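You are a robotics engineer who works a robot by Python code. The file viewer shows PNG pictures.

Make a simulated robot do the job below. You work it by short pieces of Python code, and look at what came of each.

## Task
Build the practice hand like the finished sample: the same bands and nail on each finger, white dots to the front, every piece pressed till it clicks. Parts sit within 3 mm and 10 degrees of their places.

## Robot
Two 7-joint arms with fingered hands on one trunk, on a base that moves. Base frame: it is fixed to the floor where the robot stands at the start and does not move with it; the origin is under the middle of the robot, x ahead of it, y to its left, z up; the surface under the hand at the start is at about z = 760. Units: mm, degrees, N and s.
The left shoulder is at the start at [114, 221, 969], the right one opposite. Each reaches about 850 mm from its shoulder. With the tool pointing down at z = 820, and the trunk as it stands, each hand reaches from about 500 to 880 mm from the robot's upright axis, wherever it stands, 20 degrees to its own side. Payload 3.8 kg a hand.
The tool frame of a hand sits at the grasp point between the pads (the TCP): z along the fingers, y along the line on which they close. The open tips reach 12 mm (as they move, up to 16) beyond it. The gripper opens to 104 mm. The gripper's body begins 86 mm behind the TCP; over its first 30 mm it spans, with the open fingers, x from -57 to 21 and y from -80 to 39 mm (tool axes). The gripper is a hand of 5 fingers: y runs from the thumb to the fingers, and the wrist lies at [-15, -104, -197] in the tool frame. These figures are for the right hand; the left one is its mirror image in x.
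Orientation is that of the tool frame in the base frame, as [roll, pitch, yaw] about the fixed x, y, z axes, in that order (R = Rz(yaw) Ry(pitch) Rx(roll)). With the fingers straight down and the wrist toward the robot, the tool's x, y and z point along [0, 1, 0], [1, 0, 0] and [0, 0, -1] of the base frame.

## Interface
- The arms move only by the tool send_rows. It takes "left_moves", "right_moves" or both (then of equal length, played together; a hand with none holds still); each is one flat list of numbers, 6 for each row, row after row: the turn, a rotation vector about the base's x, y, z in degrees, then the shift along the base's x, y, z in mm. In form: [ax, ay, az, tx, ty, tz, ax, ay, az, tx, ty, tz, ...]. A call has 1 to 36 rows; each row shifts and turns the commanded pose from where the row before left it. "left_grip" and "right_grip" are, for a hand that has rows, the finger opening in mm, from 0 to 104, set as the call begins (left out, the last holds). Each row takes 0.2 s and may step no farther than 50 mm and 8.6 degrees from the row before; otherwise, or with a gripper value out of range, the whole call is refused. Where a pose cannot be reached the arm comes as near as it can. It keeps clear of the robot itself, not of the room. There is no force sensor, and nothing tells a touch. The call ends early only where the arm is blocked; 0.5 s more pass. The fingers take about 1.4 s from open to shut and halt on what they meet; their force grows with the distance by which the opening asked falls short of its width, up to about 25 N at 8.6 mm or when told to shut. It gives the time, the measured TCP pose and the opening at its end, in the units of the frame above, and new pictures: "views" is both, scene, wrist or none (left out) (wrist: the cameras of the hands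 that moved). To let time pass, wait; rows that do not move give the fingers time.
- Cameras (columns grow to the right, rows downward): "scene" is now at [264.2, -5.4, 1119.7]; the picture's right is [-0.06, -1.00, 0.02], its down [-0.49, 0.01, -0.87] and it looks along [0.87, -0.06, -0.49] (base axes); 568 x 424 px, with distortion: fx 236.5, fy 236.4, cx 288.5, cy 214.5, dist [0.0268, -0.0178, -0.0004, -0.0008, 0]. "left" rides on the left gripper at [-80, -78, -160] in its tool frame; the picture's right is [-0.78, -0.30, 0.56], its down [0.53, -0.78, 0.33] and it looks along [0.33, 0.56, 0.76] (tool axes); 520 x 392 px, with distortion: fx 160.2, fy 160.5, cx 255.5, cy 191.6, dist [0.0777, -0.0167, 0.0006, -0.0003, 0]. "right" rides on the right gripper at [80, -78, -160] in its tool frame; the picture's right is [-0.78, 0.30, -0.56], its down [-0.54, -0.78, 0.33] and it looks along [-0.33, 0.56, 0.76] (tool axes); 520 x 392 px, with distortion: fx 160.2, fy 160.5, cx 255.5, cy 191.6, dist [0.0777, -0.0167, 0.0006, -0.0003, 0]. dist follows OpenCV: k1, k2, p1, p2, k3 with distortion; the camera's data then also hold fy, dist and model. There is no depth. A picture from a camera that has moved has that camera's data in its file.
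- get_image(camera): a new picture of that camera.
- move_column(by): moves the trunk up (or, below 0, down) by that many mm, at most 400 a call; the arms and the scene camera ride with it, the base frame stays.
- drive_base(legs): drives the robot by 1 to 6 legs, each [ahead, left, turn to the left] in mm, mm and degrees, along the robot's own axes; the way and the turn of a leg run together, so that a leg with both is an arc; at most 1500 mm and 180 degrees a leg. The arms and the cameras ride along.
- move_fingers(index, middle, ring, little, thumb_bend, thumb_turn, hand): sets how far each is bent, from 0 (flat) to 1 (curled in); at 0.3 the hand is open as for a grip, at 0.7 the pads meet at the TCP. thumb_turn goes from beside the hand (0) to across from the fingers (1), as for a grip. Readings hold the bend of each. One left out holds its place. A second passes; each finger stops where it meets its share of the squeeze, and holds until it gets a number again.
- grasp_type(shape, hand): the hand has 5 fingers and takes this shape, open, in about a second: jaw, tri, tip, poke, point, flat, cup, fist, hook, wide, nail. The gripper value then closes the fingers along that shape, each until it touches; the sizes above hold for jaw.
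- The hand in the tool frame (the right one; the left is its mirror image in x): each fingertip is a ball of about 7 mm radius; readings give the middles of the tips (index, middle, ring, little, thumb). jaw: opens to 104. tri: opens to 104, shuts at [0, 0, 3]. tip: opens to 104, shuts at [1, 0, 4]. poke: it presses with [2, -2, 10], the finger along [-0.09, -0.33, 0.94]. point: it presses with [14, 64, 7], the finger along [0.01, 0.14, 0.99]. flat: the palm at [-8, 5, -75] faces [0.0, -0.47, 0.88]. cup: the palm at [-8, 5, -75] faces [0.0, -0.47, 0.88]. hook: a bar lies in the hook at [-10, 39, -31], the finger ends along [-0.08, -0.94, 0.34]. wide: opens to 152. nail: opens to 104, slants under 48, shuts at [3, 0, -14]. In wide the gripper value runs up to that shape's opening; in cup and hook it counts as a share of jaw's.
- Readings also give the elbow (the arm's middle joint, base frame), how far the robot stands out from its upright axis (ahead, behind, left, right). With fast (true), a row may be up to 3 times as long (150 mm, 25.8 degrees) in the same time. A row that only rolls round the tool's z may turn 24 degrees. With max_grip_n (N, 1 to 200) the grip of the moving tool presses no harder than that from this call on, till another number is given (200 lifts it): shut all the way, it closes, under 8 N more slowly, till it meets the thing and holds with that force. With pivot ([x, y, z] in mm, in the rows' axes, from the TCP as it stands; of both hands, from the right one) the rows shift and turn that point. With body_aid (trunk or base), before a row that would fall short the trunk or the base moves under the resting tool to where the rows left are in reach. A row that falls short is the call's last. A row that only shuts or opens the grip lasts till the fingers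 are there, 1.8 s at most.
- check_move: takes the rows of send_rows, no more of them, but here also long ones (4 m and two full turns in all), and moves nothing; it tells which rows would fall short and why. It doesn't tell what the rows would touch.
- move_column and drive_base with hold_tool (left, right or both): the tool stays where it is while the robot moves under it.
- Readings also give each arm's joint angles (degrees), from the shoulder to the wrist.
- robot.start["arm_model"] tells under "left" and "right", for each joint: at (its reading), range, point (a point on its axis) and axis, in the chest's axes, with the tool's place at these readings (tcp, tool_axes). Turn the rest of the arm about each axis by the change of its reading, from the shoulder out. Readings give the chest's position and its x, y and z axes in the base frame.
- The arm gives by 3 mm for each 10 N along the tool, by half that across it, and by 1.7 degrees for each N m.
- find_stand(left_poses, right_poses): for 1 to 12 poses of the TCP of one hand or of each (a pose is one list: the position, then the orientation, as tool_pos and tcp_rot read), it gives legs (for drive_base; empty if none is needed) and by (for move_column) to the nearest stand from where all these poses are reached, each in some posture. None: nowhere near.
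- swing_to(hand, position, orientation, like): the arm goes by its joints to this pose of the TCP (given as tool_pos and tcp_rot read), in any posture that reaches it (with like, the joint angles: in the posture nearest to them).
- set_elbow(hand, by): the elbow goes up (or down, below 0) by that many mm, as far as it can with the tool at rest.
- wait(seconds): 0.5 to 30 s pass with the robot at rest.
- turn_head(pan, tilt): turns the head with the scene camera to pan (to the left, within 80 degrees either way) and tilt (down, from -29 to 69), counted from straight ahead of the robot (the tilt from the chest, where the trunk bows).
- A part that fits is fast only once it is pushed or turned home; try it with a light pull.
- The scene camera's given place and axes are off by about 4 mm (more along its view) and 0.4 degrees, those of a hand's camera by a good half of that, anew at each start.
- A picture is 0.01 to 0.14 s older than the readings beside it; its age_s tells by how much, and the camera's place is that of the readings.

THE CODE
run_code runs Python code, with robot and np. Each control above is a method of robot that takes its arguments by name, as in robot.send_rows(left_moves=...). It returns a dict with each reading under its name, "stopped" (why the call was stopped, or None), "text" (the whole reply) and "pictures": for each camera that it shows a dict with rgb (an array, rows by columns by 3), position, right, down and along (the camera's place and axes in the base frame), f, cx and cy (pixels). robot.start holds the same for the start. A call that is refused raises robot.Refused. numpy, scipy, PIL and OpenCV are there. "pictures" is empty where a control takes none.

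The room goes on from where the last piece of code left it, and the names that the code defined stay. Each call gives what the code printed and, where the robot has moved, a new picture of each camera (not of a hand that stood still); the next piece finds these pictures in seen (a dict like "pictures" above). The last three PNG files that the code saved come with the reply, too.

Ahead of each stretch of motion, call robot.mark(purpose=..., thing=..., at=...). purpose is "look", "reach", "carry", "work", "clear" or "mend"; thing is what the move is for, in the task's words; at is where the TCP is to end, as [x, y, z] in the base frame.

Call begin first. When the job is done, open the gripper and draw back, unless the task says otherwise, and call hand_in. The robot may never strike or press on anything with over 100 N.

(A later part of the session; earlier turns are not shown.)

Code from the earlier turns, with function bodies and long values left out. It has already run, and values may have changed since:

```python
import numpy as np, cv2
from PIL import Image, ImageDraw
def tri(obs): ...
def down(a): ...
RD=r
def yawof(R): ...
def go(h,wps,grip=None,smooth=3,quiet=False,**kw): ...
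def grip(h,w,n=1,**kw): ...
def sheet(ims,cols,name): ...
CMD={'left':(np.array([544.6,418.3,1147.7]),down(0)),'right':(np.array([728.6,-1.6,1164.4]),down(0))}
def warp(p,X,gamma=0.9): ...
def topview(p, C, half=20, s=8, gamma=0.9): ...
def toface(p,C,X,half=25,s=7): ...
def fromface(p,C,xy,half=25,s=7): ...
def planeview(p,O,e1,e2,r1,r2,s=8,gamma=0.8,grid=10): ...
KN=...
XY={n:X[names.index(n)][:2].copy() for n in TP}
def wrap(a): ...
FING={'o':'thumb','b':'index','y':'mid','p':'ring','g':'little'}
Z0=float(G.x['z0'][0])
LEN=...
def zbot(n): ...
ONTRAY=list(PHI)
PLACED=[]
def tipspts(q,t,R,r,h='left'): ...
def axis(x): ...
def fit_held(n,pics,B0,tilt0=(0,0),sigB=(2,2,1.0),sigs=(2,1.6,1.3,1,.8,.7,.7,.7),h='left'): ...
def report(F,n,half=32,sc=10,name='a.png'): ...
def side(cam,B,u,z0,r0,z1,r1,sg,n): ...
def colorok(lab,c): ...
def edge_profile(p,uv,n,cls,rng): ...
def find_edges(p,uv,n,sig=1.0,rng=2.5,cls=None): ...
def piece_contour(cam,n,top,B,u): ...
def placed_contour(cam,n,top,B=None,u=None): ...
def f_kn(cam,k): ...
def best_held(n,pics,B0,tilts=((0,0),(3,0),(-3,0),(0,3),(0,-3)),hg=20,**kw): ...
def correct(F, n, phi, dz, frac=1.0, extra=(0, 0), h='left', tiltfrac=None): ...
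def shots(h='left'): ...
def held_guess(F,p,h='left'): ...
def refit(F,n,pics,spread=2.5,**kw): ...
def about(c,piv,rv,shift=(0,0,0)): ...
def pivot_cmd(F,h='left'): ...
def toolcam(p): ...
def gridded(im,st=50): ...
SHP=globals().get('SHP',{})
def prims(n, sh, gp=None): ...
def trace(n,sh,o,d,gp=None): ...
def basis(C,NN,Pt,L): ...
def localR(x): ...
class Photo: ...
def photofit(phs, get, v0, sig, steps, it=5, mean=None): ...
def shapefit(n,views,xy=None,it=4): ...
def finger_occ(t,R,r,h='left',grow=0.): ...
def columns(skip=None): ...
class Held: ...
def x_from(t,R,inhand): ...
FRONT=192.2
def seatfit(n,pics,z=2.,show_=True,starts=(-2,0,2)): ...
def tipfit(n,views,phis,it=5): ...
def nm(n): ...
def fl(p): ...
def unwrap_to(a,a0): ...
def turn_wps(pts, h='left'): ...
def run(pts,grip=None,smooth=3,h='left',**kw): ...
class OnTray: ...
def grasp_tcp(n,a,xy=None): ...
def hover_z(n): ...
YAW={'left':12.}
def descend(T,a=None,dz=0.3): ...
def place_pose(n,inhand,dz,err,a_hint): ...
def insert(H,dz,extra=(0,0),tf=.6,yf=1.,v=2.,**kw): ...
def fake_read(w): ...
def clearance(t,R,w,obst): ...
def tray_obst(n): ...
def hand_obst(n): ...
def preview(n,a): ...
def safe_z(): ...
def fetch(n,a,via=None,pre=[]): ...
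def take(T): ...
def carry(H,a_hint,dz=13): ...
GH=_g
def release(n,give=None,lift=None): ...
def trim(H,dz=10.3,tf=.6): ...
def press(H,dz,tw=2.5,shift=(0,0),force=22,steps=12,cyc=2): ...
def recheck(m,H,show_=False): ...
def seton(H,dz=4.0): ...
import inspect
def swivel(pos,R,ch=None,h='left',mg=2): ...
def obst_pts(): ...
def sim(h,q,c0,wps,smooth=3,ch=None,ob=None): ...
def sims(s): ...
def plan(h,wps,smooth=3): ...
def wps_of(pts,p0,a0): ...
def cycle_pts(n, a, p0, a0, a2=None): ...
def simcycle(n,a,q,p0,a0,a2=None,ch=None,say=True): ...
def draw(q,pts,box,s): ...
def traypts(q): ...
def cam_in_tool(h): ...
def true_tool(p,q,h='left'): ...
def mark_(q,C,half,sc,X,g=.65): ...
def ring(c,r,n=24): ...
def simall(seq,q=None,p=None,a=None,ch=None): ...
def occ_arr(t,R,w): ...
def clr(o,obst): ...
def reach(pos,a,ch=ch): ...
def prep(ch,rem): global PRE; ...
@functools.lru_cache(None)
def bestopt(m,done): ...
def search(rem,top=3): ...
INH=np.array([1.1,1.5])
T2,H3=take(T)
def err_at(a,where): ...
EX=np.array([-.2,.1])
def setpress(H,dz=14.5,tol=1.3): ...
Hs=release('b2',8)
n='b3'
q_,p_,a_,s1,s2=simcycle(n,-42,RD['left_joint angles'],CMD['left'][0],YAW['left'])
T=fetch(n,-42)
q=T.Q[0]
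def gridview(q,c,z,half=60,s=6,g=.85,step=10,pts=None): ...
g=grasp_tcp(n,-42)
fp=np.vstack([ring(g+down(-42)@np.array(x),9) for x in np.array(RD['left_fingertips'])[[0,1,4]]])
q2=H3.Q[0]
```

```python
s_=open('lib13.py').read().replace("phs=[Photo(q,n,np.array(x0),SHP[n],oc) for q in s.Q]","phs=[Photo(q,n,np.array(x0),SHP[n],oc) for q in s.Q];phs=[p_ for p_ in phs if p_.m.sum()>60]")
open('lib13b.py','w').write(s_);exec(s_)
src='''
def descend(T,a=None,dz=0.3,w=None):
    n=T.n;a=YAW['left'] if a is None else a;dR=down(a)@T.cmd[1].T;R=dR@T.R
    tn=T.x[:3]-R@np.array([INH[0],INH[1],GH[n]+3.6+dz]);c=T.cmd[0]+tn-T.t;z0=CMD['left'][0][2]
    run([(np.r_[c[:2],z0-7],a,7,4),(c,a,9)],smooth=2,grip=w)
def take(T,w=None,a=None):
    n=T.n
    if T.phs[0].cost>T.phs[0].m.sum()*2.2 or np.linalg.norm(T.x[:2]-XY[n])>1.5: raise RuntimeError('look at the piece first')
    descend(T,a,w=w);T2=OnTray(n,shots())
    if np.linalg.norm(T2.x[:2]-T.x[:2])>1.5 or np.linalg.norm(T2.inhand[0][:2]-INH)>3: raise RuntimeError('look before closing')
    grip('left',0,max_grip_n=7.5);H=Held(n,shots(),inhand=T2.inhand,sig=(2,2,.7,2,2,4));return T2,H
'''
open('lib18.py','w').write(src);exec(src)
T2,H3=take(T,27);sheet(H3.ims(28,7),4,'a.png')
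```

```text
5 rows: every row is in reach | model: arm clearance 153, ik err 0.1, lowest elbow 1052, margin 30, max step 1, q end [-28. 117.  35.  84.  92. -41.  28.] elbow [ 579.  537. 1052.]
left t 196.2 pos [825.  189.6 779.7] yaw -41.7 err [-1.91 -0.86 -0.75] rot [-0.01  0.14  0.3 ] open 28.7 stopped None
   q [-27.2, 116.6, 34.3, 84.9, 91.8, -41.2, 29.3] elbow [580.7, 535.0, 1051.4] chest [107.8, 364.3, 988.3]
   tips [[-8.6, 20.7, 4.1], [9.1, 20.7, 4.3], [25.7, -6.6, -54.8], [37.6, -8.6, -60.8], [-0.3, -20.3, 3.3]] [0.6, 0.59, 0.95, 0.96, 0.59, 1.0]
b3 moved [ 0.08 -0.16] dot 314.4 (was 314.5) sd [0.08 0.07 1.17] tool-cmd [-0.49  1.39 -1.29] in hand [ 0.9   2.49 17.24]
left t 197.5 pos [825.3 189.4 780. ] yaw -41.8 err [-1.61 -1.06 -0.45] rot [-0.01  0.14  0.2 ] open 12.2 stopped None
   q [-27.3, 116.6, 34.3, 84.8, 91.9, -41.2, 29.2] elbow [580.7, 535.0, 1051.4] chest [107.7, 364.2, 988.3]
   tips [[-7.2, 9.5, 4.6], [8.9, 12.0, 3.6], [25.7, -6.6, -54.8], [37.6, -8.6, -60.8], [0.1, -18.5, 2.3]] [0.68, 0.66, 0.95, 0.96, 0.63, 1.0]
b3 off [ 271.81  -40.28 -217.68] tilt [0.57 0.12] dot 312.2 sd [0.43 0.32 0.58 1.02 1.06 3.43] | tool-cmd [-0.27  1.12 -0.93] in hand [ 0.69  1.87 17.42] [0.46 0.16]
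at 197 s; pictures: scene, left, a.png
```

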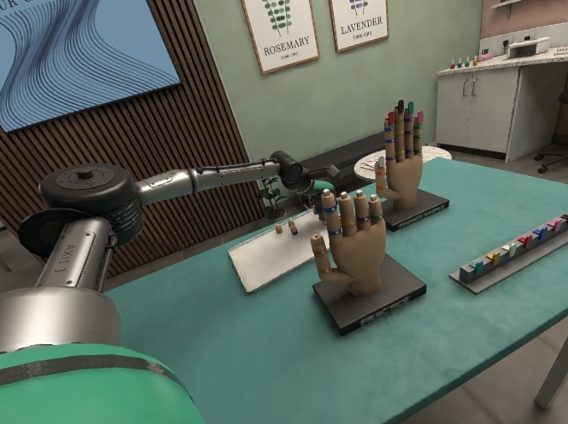

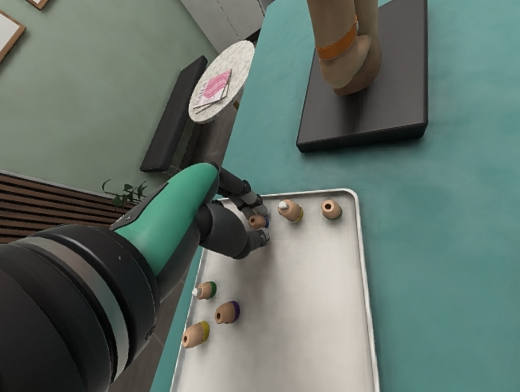

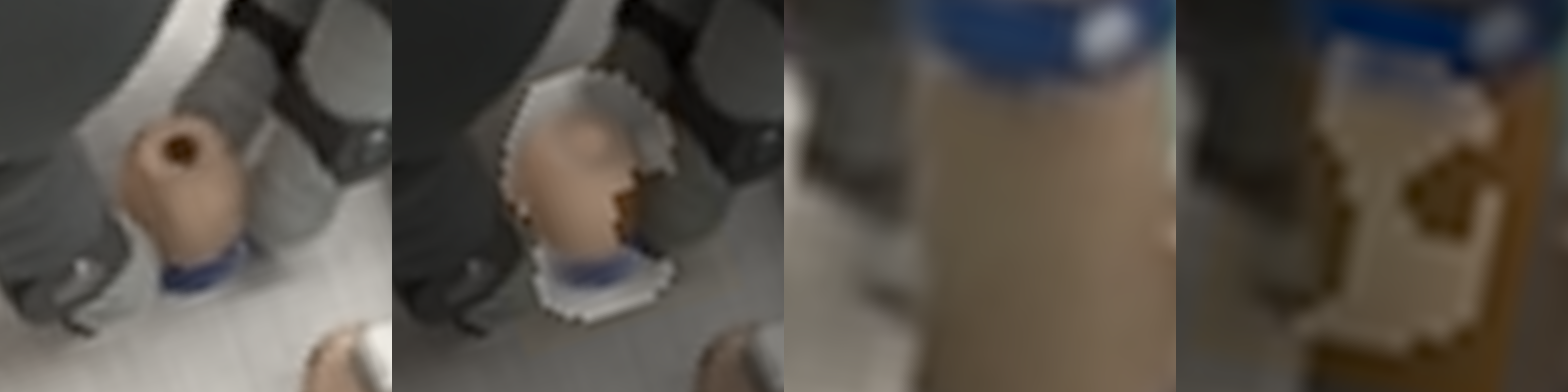

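```python
ey=down(-42)[:,1]
Hx=Held(n,H3.pics[:1],inhand=T2.inhand,sig=(3,3,.6,6,6,5),it=10,starts=[np.r_[-d*ey[:2],0,-t*ey[:2],0] for d in(0,2,4) for t in(0,5,10)]);sheet(Hx.ims(28,7)+T2.ims(28,7),4,'a.png')
```

```text
[827.97 193.08 761.77  -0.22  -3.62 312.39] 457
     [828.03 192.7  761.92  -2.42   0.07 315.43] 319
     [828.08 192.89 761.8   -2.35  -0.4  315.27] 322
     [827.9  192.89 762.07  -2.4   -0.43 315.42] 320
     [827.79 192.91 762.15  -2.29  -0.54 315.47] 320
     [828.35 191.   762.2   -6.51  10.41 314.52] 473
     [827.99 192.91 761.89  -2.25  -0.44 315.24] 322
     [828.46 191.84 762.08  -7.07   8.72 315.45] 472
     [828.24 191.2  762.29  -6.33   9.7  314.23] 473
b3 off [ 271.39  -38.46 -217.84] tilt [-2.42  0.07] dot 315.4 sd [0.36 0.35 0.48 0.52 0.92 4.21] | tool-cmd [-0.27  1.12 -0.93] in hand [ 1.77  0.35 17.59] [-1.56 -2.05]
at 197 s; pictures: a.png
```

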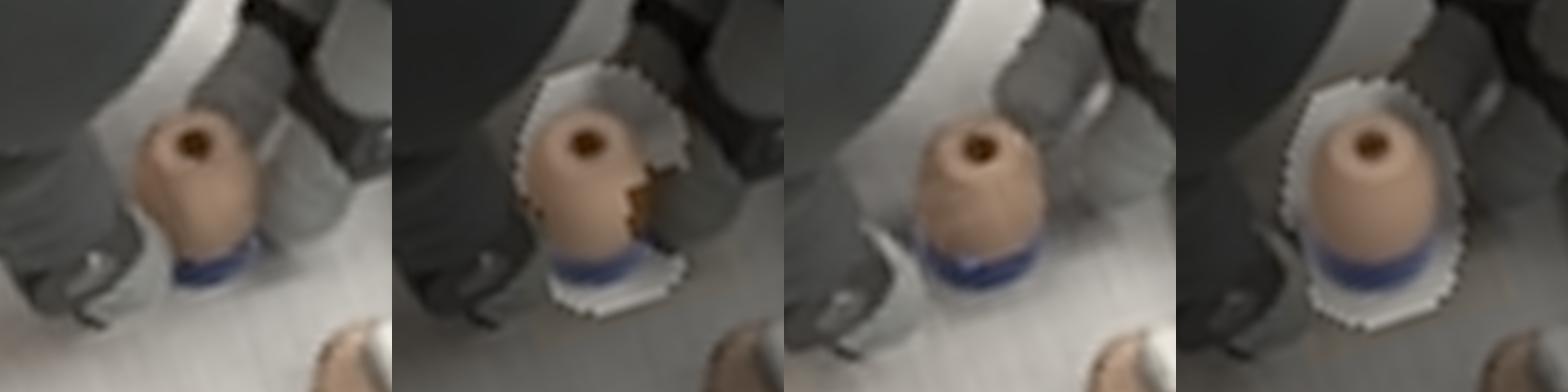

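```python
s_=open('lib13b.py').read().replace("columns(FING[n[0]])+palm","columns(FING[n[0]] if np.hypot(x0[0]-KN[FING[n[0]]][0],x0[1]-KN[FING[n[0]]][1])<30 else None)+palm")
s_=s_.replace("if starts: print('    ',v,round(c))","s.tries=getattr(s,'tries',[])+[(np.round(v,1),round(c))]")
s_=s_.replace("        if not quiet: s.say()","        if not quiet:\n            s.say()\n            if starts: print('      tries',[(round(float(v[2]-zbot(n)),1),c) for v,c in s.tries])")
open('lib13b.py','w').write(s_);exec(s_)
src='''
def ystarts(R,ds=(0,-2,2)): return [np.r_[d*R[:2,1],0,0,0,0] for d in ds]
def take(T,w=None,a=None):
    n=T.n
    if T.phs[0].cost>T.phs[0].m.sum()*2.2 or np.linalg.norm(T.x[:2]-XY[n])>1.5: raise RuntimeError('look at the piece first')
    descend(T,a,w=w);T2=OnTray(n,shots())
    if np.linalg.norm(T2.x[:2]-T.x[:2])>1.5 or np.linalg.norm(T2.inhand[0][:2]-INH)>3: raise RuntimeError('look before closing')
    grip('left',0,max_grip_n=7.5);H=Held(n,shots(),inhand=T2.inhand,sig=(2.5,2.5,.6,3,3,4),it=8,starts=ystarts(T2.R,(0,-2,-4)));return T2,H
def carry(H,a_hint,dz=13):
    n=H.n
    if n in ONTRAY: ONTRAY.remove(n)
    a=YAW['left'];_,a2=place_pose(n,H.inhand,dz,0,a_hint);ph,a2=place_pose(n,H.inhand,dz,err_at(a2,'hand'),a_hint);p0=CMD['left'][0]
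    robot.mark(purpose="carry",thing=nm(n),at=fl(ph-[0,0,dz]));hb=max(H.inhand[0][2],16);zs=max(safe_z()-16+hb,ph[2]+18);d=ph[:2]-p0[:2];f=(625-p0[0])/d[0]
    run([(p0+[0,0,10],a,7),(np.r_[p0[:2],Z0+62+hb],a+(a2-a)*.04,28),(np.r_[p0[:2]+f*d,zs],a+(a2-a)*.9),(np.r_[ph[:2],zs],a2,35),(ph,a2,12)],max_grip_n=10)
    return Held(n,shots(),prev=H,sig=(2,2,1.5,2.5,2.5,5),it=8,starts=ystarts(CMD['left'][1]))
'''
open('lib19.py','w').write(src);exec(src)
H=carry(Hx,-165);sheet(H.ims(28,7),4,'a.png')
```

```text
22 rows: every row is in reach | model: arm clearance 152, ik err 0.1, lowest elbow 1051, margin 9, max step 10, q end [ -20.  119.   65.   89.  150. -104.  -77.] elbow [ 565.  538. 1089.]
left t 202.2 pos [ 557.1  231.1 1009.9] yaw -165.1 err [ 0.34 -1.91 -0.06] rot [ 0.07  0.12 -0.18] open 9.8 stopped None
   q [-19.0, 119.1, 63.7, 88.8, 150.9, -103.6, -76.9] elbow [564.4, 536.5, 1090.1] chest [107.8, 364.1, 988.3]
   tips [[-8.8, 7.8, 3.4], [9.4, 11.0, 4.1], [24.5, -3.5, -65.4], [36.6, -5.5, -71.6], [-0.8, -12.8, 2.7]] [0.7, 0.67, 1.0, 1.0, 0.65, 1.0]
b3 off [-0.53 -2.04 11.28] tilt [-0.67 -2.06] dot 198.7 sd [0.35 0.24 0.16 0.91 0.63 2.15] | tool-cmd [ 0.36 -1.14 -1.72] in hand [ 2.44  1.68 17.18] [1.66 1.18]
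      tries [(11.0, 421), (12.0, 468), (11.2, 342)]
at 202 s; pictures: scene, left, a.png
```

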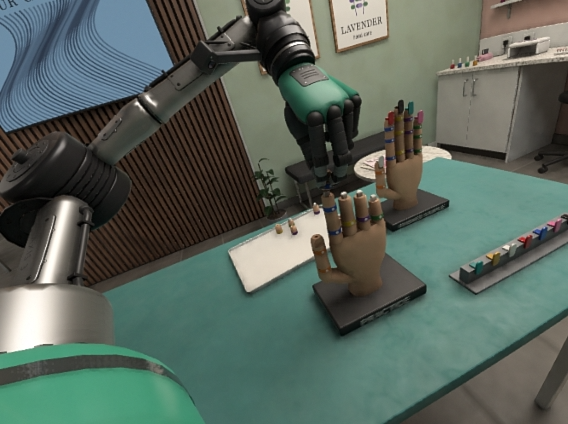

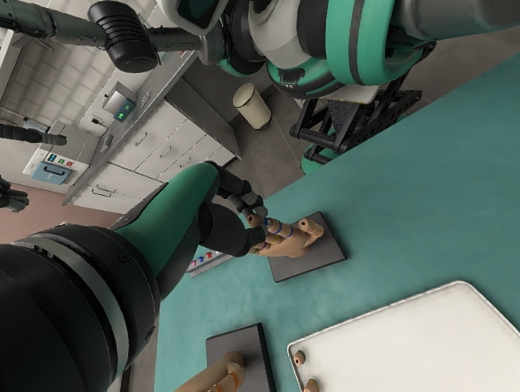

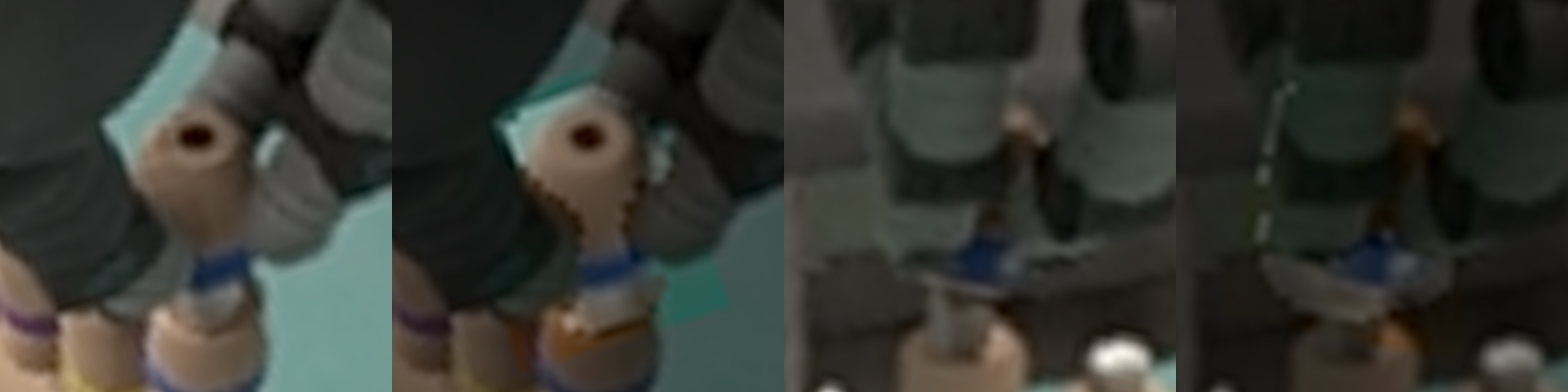

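```python
def pc(n,x,rings=None):
    R=localR(x);sh=SHP[n];L=sh[4];o=[]
    for z,r in rings or ([(0,sh[0]),(L,2.6)] if n[1]=='3' else [(0,sh[0]),(L+.5,sh[2])]): o.append(x[:3]+ring([0,0,z],r,20)@R.T)
    return np.vstack(o)
def top_pts(m):
    k=KN[FING[m[0]]];zt=zbot(m)+LEN[m]-.3;return np.vstack([ring([k[0],k[1],zt],SHP[m][2],20),ring([k[0],k[1],zt+7.3],3.6,10),ring([k[0],k[1],zbot(m)+.7],SHP[m][0],20)])
def look(H,name='a.png',half=32,sc=12):
    n=H.n;m=max([j for j in PLACED if j[0]==n[0] and j!=n],default=None);k=KN[FING[n[0]]];C=np.r_[k[:2],zbot(n)+8];ims=[]
    for q in H.Q:
        im=mark_(q,C,half,sc,pc(n,H.x));d=ImageDraw.Draw(im)
        if m:
            for x,y in toface(q,C,top_pts(m),half,sc): d.ellipse((x-1,y-1,x+1,y+1),fill=(255,255,0))
        ims.append(im)
    sheet(ims,2,name)
look(H);recheck('b2',H);print(H.tries)
```

```text
recheck b2 off [-1.02  0.2   0.6 ] tilt [-0.59  0.85] dot 196.4 top [-1.27  0.57  0.6 ] sd [0.14 0.09 0.1  0.48 0.33 0.95]
[(array([555.9, 228.5, 990.8,   1.2,   1.5, 196.8]), 421), (array([556.4, 228.9, 991.8,   2.1,   3.9, 193.8]), 468), (array([556.1, 229.1, 991. ,  -0.7,  -2.1, 198.7]), 342)]
at 202 s; pictures: a.png
```

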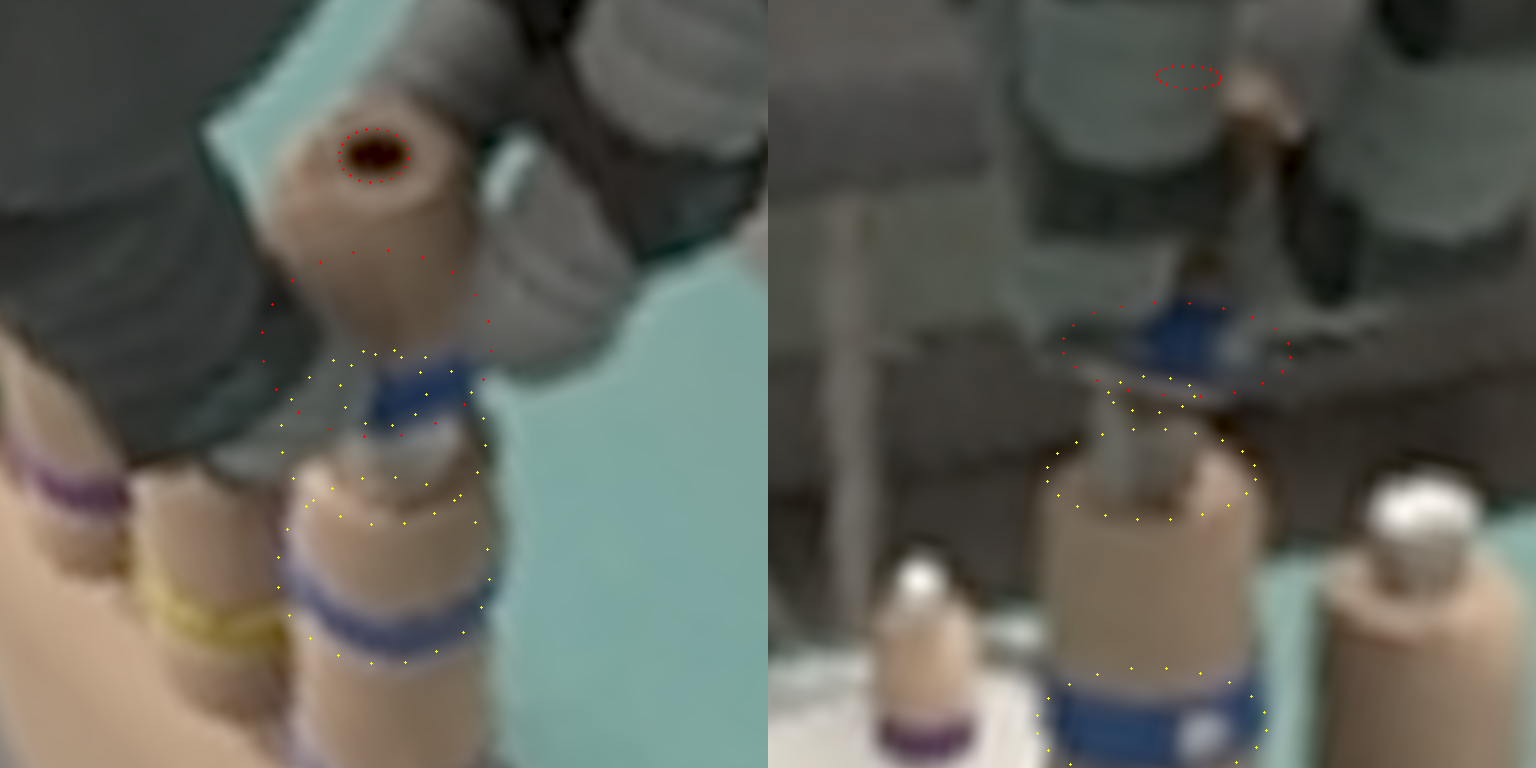

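```python
src='''
def trim(H,dz=10.6,tf=.5,yf=1.,ex=None):
    pa,Ra=H.aim(dz,EX if ex is None else ex,tf,yf);go('left',[(pa,Ra,2.5,2.5)],smooth=2,quiet=True);YAW['left']=unwrap_to(yawof(Ra),YAW['left'])
    return Held(H.n,shots(),prev=H,sig=(1.5,1.5,1.2,2,2,4),it=8,starts=ystarts(CMD['left'][1],(0,-1.5,1.5)))
def below(H):
    m=max([j for j in PLACED if j[0]==H.n[0] and j!=H.n]);v,_=recheck(m,H);k=KN[FING[m[0]]];top=(v[:3]+axis(v)*LEN[m])[:2]-k[:2]
    print('   piece against the top below:',H.off[:2]-top);return top
def seton(H,dz=4.0,tf=.5,yf=.7):
    n=H.n;insert(H,dz,EX,tf,yf);k=KN[FING[n[0]]]
    return Held(n,shots(),x0=np.r_[k[:2]+EX,zbot(n)+7.4,H.x[3:5]*.5,H.x[5]+wrap(FRONT-H.x[5])*yf],sig=(1.5,1.5,2,2,2,4),it=8,starts=ystarts(CMD['left'][1],(0,-1.5,1.5)))
'''
open('lib20.py','w').write(src);exec(src)
EX=np.array([-1.,.4]);H=trim(H,10.8,.4,.15);tp=below(H);look(H)
```

```text
b3 off [-0.41  1.25 11.22] tilt [-0.85 -1.47] dot 202.2 sd [0.38 0.23 0.12 0.98 0.63 1.83] | tool-cmd [ 0.98 -0.18 -0.95] in hand [ 2.54  1.77 17.53] [1.76 1.53]
      tries [(11.2, 324), (11.2, 321), (11.2, 322)]
   recheck b2 off [-1.04  0.34  0.55] tilt [-0.86  0.01] dot 197.9 top [-1.41  0.34  0.55] sd [0.14 0.09 0.1  0.53 0.34 1.25]
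   piece against the top below: [1.01 0.91]
at 203 s; pictures: scene, left, a.png
```

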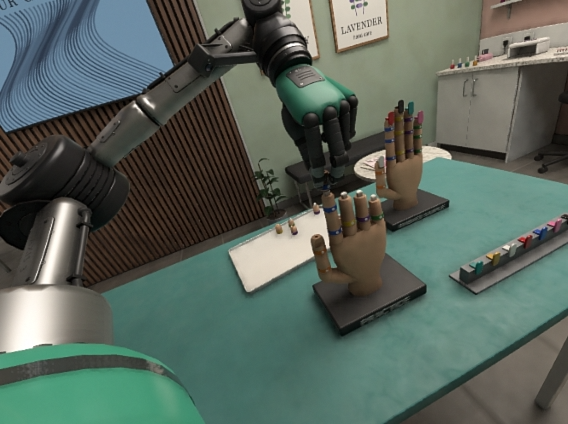

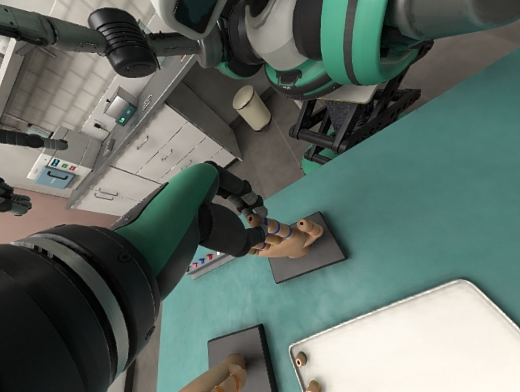

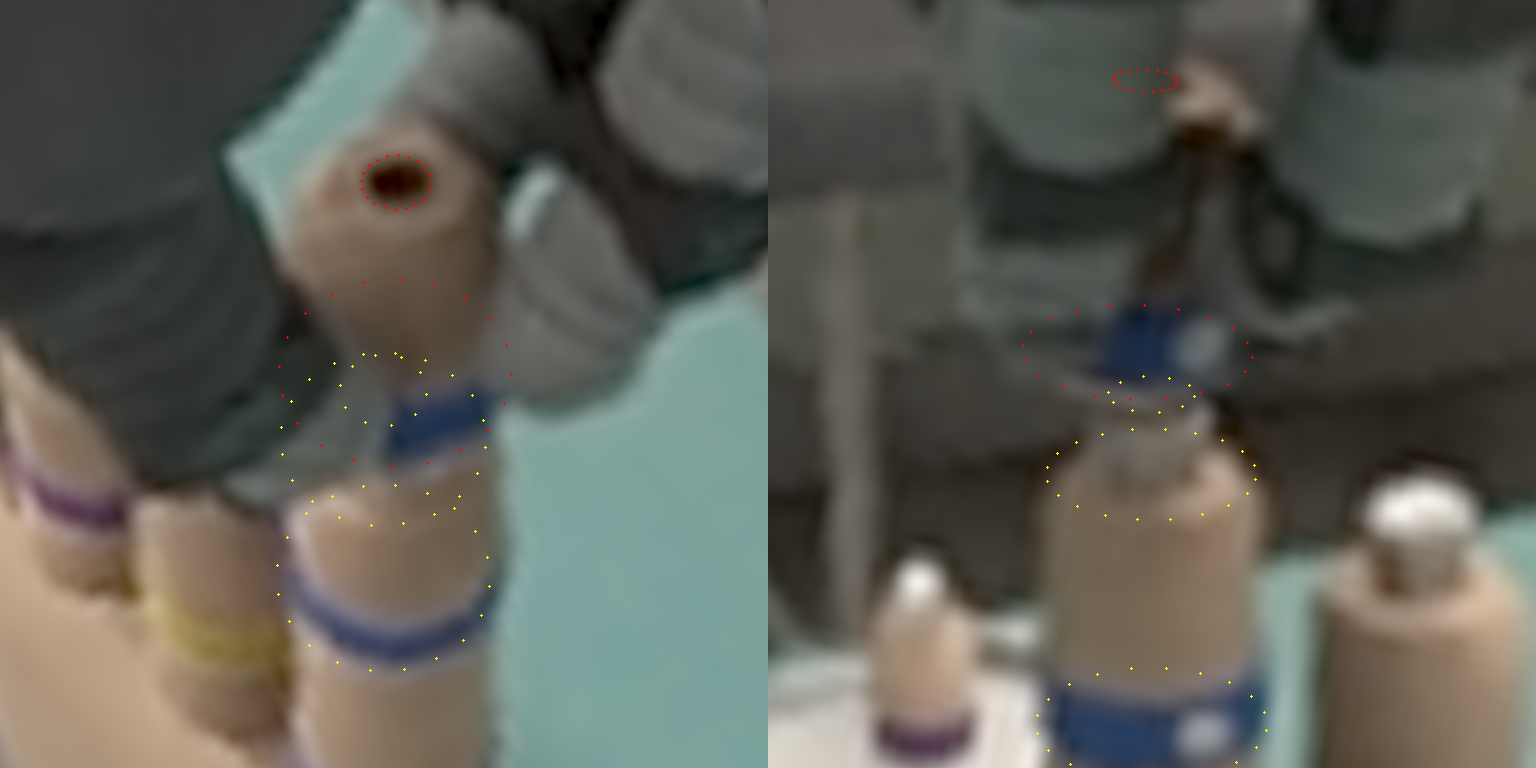

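```python
EX=np.array([-1.25,.45]);H5=seton(H,4.3,.4,.6);tp=below(H5);look(H5)
```

```text
7 rows: every row is in reach | model: arm clearance 179, ik err 0.1, lowest elbow 1088, margin 9, max step 2, q end [ -21.  119.   64.   88.  151. -106.  -84.] elbow [ 566.  534. 1088.]
left t 204.6 pos [ 556.7  233.7 1003.7] yaw -172.1 err [ 0.69 -1.2   1.23] rot [ 0.06 -0.34 -0.23] open 9.8 stopped None
   q [-23.2, 119.1, 67.3, 88.4, 150.5, -106.4, -82.7] elbow [570.2, 532.8, 1085.0] chest [107.6, 365.5, 990.4]
   tips [[-8.8, 7.8, 3.4], [9.4, 11.0, 4.1], [24.5, -3.5, -65.4], [36.6, -5.5, -71.6], [-0.8, -12.8, 2.7]] [0.7, 0.67, 1.0, 1.0, 0.65, 1.0]
b3 off [-0.98  0.3   7.11] tilt [-2.65 -2.8 ] dot 194.9 sd [0.33 0.26 0.16 0.83 0.61 1.85] | tool-cmd [ 0.93 -0.41  2.21] in hand [ 2.53  1.47 17.87] [3.38 3.69]
      tries [(7.1, 335), (7.1, 333), (7.1, 333)]
   recheck b2 off [-0.94  0.29  0.77] tilt [0.22 1.61] dot 196.3 top [-0.85  1.    0.76] sd [0.14 0.08 0.11 0.57 0.34 1.03]
   piece against the top below: [-0.14 -0.7 ]
at 205 s; pictures: scene, left, a.png
```

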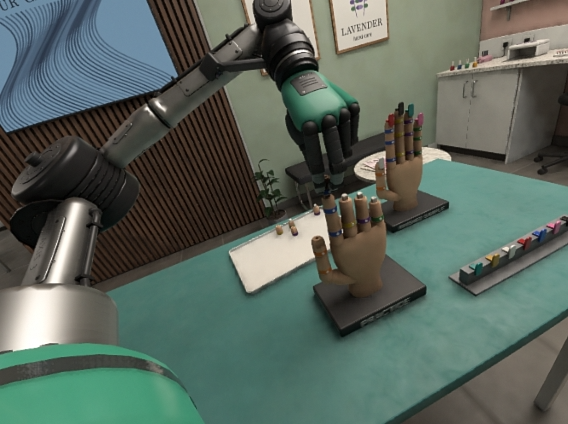

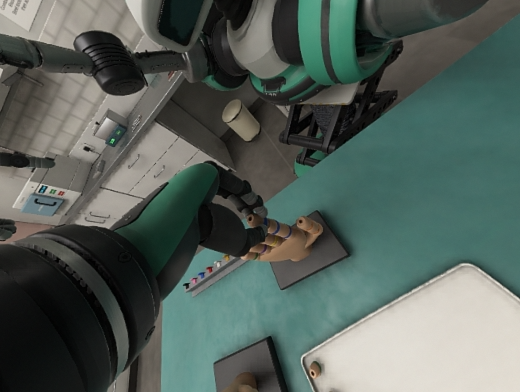

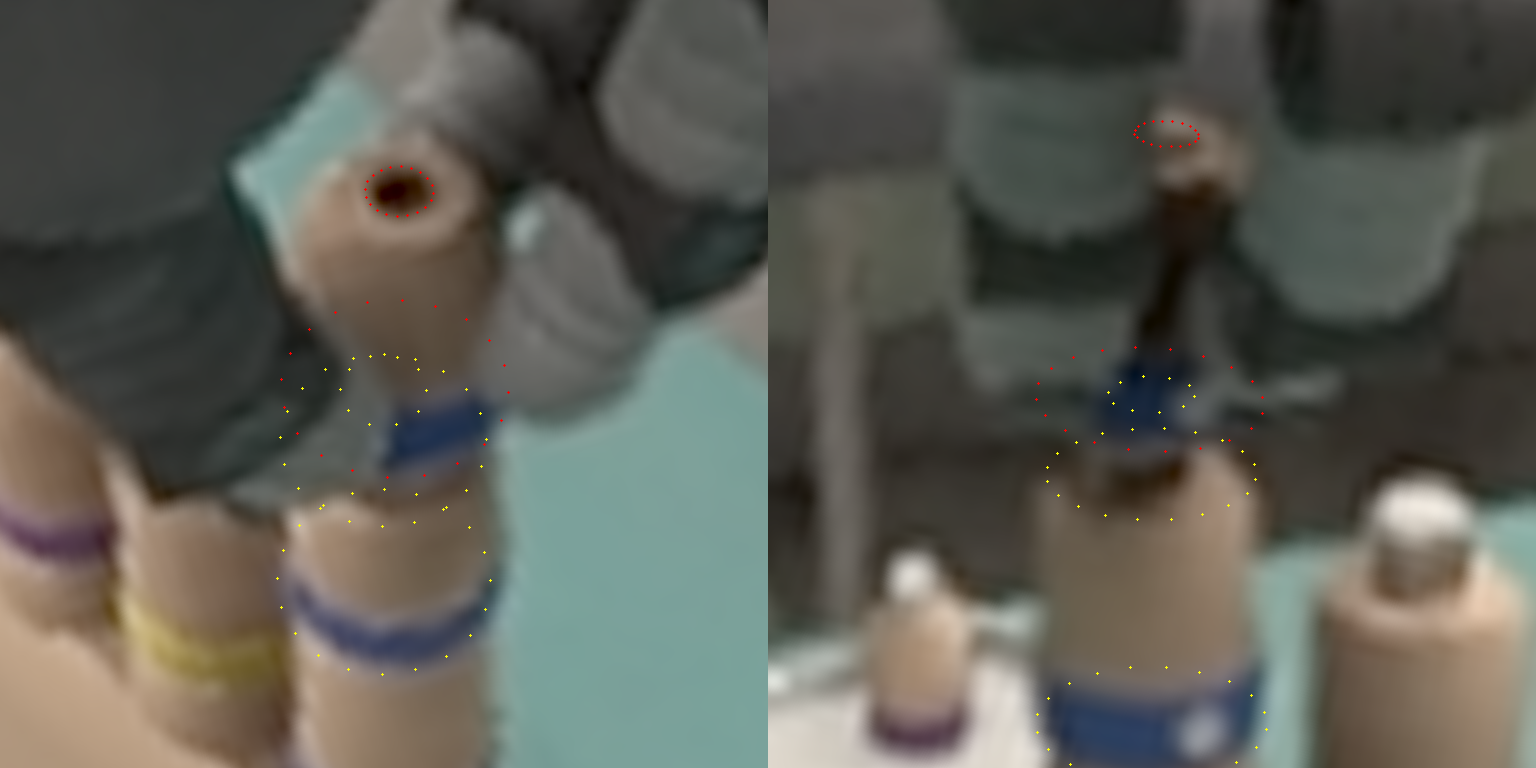

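```python
H7=press(H5,14,shift=(.4,.7));below(H7);look(H7)
```

```text
left t 207.3 pos [ 553.6  234.3 1000.4] yaw -172.2 err [-2.81 -1.3  11.93] rot [-0.85  0.44 -0.25] open 7.7 stopped None
   q [-23.4, 118.1, 66.8, 89.2, 150.8, -105.4, -83.6] elbow [570.3, 536.5, 1084.3] chest [107.4, 366.4, 990.1]
   tips [[-5.2, -1.5, 0.5], [11.1, 13.7, 5.8], [24.9, -3.9, -64.8], [37.4, -4.4, -69.4], [0.7, -6.1, 0.3]] [0.73, 0.64, 1.0, 1.0, 0.66, 1.0]
b3 off [ 0.6  -0.45  6.39] tilt [0.4  0.56] dot 195.2 sd [0.67 0.54 0.36 1.62 1.46 3.72] | tool-cmd [-2.02 -0.42 10.91] in hand [ 4.36 -2.55 13.33] [1.47 0.98]
      tries [(0.5, 238), (1.7, 240), (6.4, 227)]
   recheck b2 off [-2.67 -1.01  0.92] tilt [-2.46 -0.03] dot 193.1 top [-3.74 -1.02  0.9 ] sd [0.12 0.12 0.11 0.62 0.54 1.21]
   piece against the top below: [4.34 0.58]
at 207 s; pictures: scene, left, a.png
```

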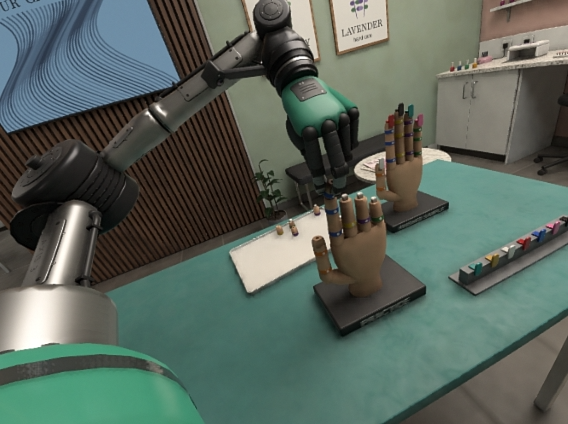

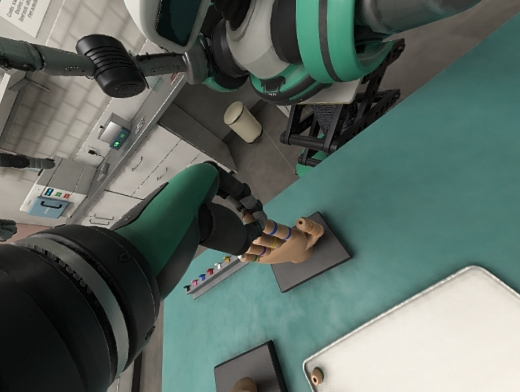

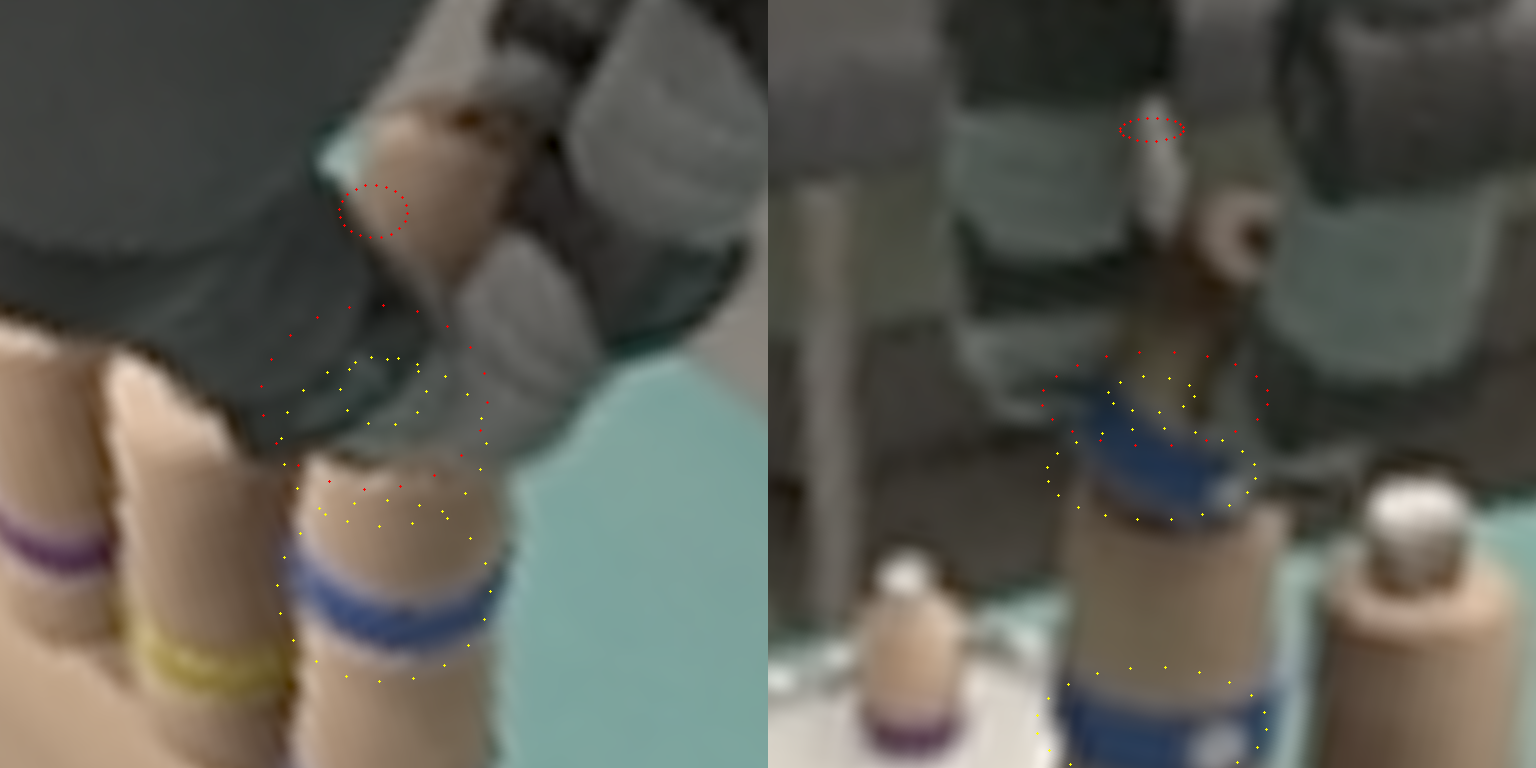

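```python
k=KN[FING['b']];zb=zbot('b3')
def manual_axis(H,obs_top):
    return tri([(q,fromface(q,np.r_[k[:2],zb+8],xy,32,12)) for q,xy in zip(H.Q,obs_top)])
top,res=manual_axis(H7,[(468,118),(1255-768,235)]);print('top',top-[k[0],k[1],zb],res)
best=[]
for d in (22,28,34):
  for hdg in (200,215,230):
    u=np.r_[np.sin(np.radians(d))*np.array([np.cos(np.radians(hdg)),np.sin(np.radians(hdg))]),np.cos(np.radians(d))];B=top-u*23.9;x0=np.r_[B,np.degrees(np.arctan(u[:2]/u[2])),195]
    oc=finger_occ(H7.t,H7.R,H7.pics[0]['read'],grow=-1.5)
    phs=[Photo(q,n,x0,SHP[n],oc) for q in H7.Q];phs=[p for p in phs if p.m.sum()>40]
    v,sd,c=photofit(phs,lambda v,k_:(v,SHP[n],None),x0,(2,2,2,5,5,10),[.3,.3,.4,.8,.8,3],8);best.append((c/sum(p.m.sum() for p in phs),v));print(d,hdg,np.round(v-[k[0],k[1],zb,0,0,0],1),round(best[-1][0],2),[p.m.sum() for p in phs])
v=min(best,key=lambda b:b[0])[1]
X=pc(n,v,[(0,9.5),(7.6,9.5),(23.9,2.6),(23.9,5.8)]);C=np.r_[k[:2],zb+12]
sheet([mark_(q,C,32,12,X) for q in H7.Q]+[mark_(q,C,32,12,tipspts(q,H7.t,H7.R,H7.pics[0]['read'])) for q in H7.Q],2,'a.png')
```

```text
top [-12.74  -6.3   26.42] [array([ 0.4, -0.1]), array([ 0.3, -0.3])]
22 200 [ -3.6  -2.7   4.2 -23.7 -10.9 188.8] 0.84 [np.int64(168), np.int64(238)]
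22 215 [ -4.5  -1.5   4.6 -23.1 -13.4 194.4] 0.79 [np.int64(172), np.int64(253)]
22 230 [ -5.   -0.9   4.9 -23.2 -14.7 196.5] 0.84 [np.int64(201), np.int64(259)]
28 200 [ -3.1  -2.    4.8 -26.7 -12.8 192.3] 0.85 [np.int64(165), np.int64(221)]
28 215 [ -4.   -0.9   5.1 -25.7 -15.3 196.3] 0.79 [np.int64(199), np.int64(233)]
28 230 [ -4.3  -0.4   5.1 -24.8 -16.5 199.1] 0.77 [np.int64(214), np.int64(256)]
34 200 [ -2.   -1.9   5.1 -29.6 -13.7 192.9] 0.79 [np.int64(175), np.int64(200)]
34 215 [ -3.3  -0.1   5.5 -27.9 -17.5 200.2] 0.78 [np.int64(216), np.int64(222)]
34 230 [ -3.3   1.9   6.4 -28.8 -22.9 198.3] 0.79 [np.int64(231), np.int64(243)]
at 207 s; pictures: a.png
```

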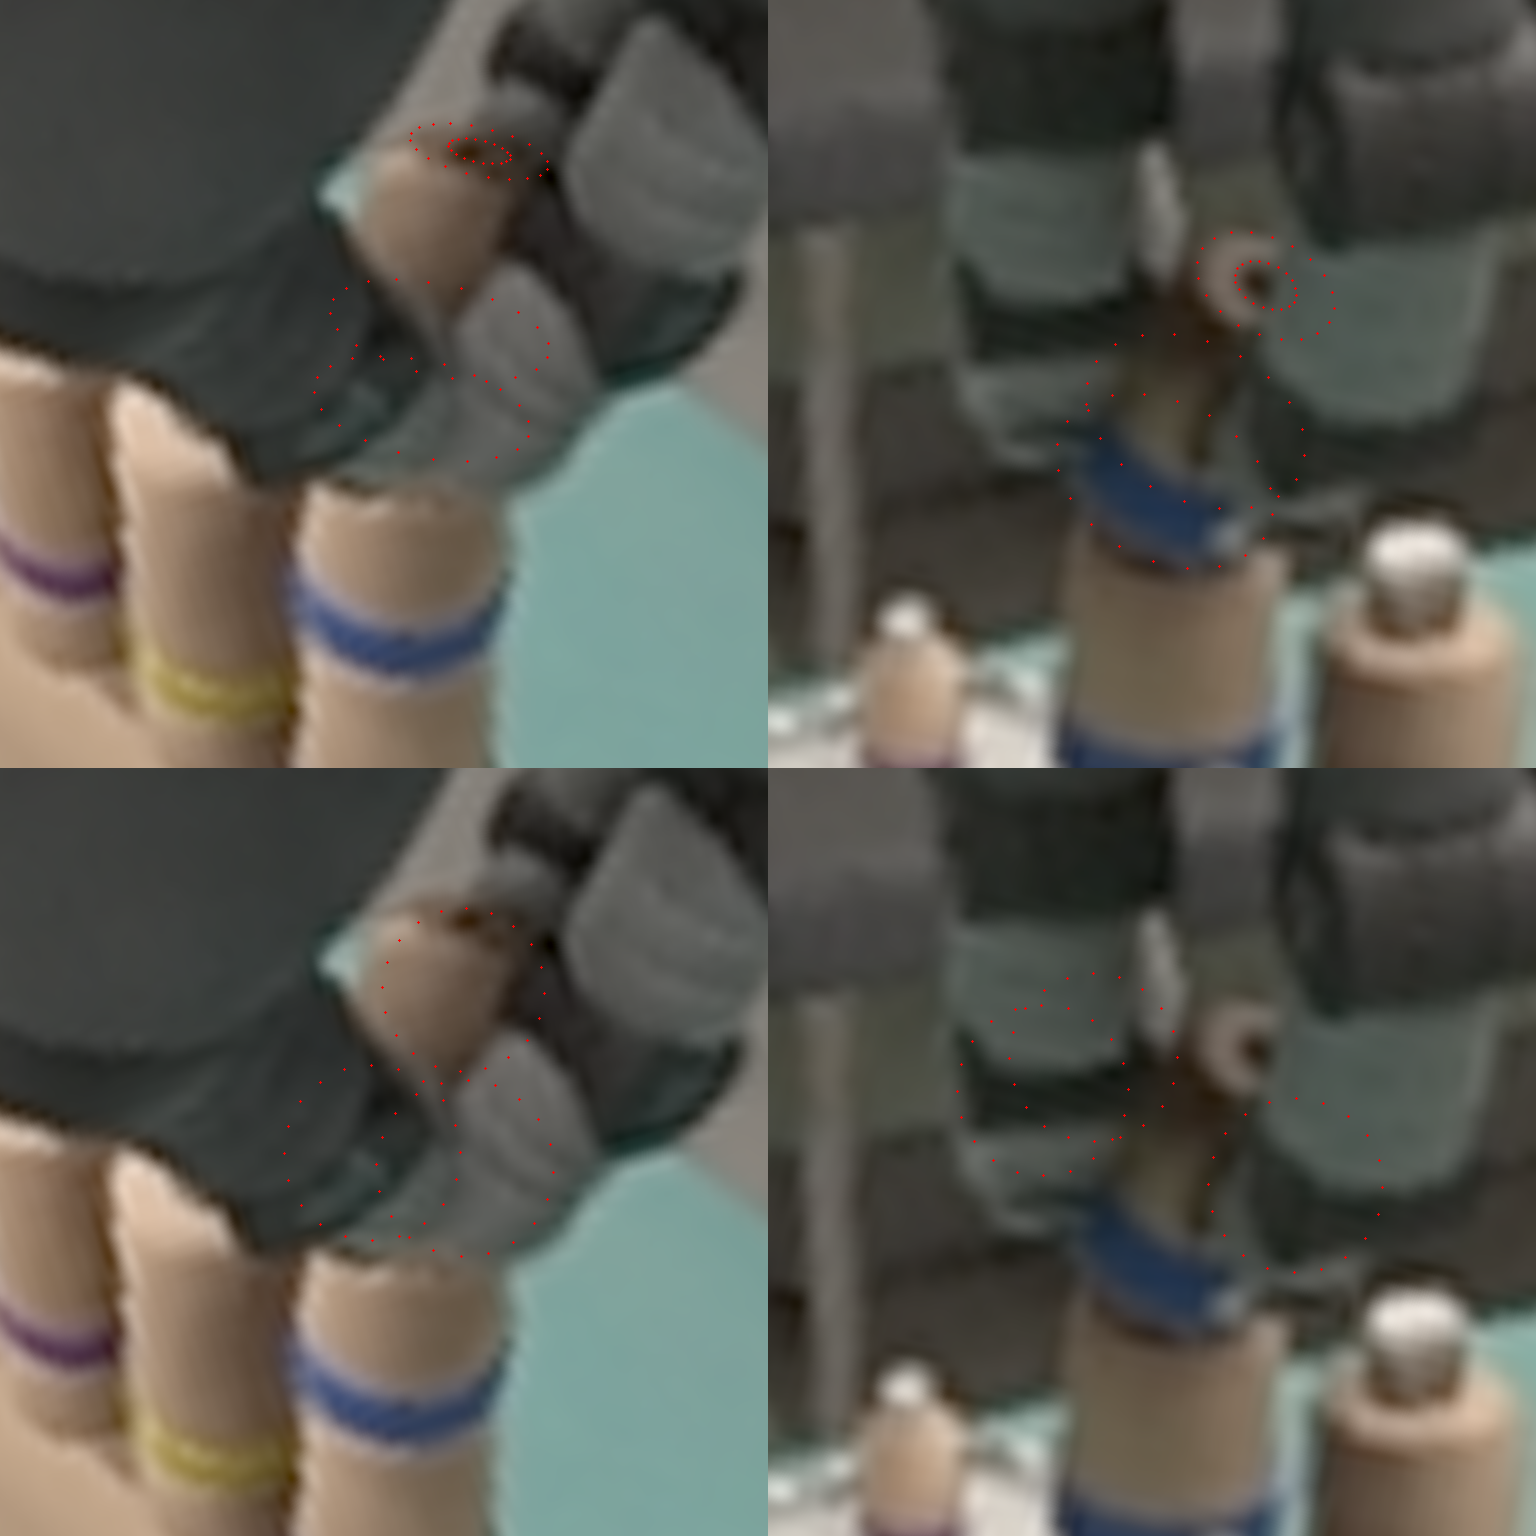

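```python
VT=v.copy()
p0,R0=CMD['left'];bk=np.array([np.cos(np.radians(33)),np.sin(np.radians(33)),0])
robot.mark(purpose="mend",thing="blue tip segment, leaning on its peg",at=fl(p0+[0,0,10]))
go('left',[(p0+[0,0,9.5]+bk*1.5,R0,2)],smooth=1,max_grip_n=10)
def tilted(n,pics,v0,sig=(2,2,2,6,6,8),starts=(0,.35,.7)):
    Hh=Held(n,pics,x0=v0,sig=sig,it=1,quiet=True);out=[]
    oc=finger_occ(Hh.t,Hh.R,pics[0]['read'],grow=-1.)
    for f in starts:
        x0=np.array(v0,float);x0[3:5]*=1-f;x0[2]+=f*2
        phs=[Photo(q,n,x0,SHP[n],oc) for q in Hh.Q];phs=[p for p in phs if p.m.sum()>40]
        v,sd,c=photofit(phs,lambda v,k_:(v,SHP[n],None),x0,sig,[.3,.3,.4,.8,.8,3],8);out.append((c/sum(p.m.sum() for p in phs),v));print('  ',f,np.round(v-[k[0],k[1],zb,0,0,0],1),round(out[-1][0],2))
    Hh.x=min(out,key=lambda b:b[0])[1];return Hh
Hm=tilted(n,shots(),VT+[2,0,0,0,0,0]);recheck('b2',Hm);print(Hm.t-[k[0],k[1],zb])
def look2(Hm):
    X=pc(n,Hm.x,[(0,9.5),(23.9,2.6),(23.9,5.8)]);C=np.r_[k[:2],zb+12]
    sheet([mark_(q,C,32,12,X) for q in Hm.Q],2,'a.png')
look2(Hm)
```

```text
left t 208.5 pos [ 556.8  234.6 1001.3] yaw -172.0 err [-0.87 -1.82  3.33] rot [-0.44  0.39 -0.15] open 7.3 stopped None
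   q [-23.2, 118.4, 66.7, 88.7, 150.8, -105.9, -83.3] elbow [571.5, 532.8, 1083.3] chest [107.5, 366.1, 990.8]
   tips [[-6.6, -1.3, 1.4], [8.5, 14.2, 5.6], [24.9, -3.9, -64.8], [37.4, -4.4, -69.4], [-0.3, -7.0, 1.9]] [0.73, 0.63, 1.0, 1.0, 0.67, 1.0]
   0 [ -2.    0.2   5.4 -25.1 -16.1 197.2] 0.8
   0.35 [ -2.2  -0.1   5.3 -24.3 -15.3 194.8] 0.77
   0.7 [ -0.2  -3.5   6.6 -15.5   0.2 194.9] 0.99
   recheck b2 off [-1.5  -0.4   1.26] tilt [-2.64  0.6 ] dot 191.4 top [-2.66 -0.14  1.23] sd [0.15 0.12 0.11 0.61 0.53 1.09]
[ 0.05  3.42 20.17]
at 209 s; pictures: scene, a.png
```

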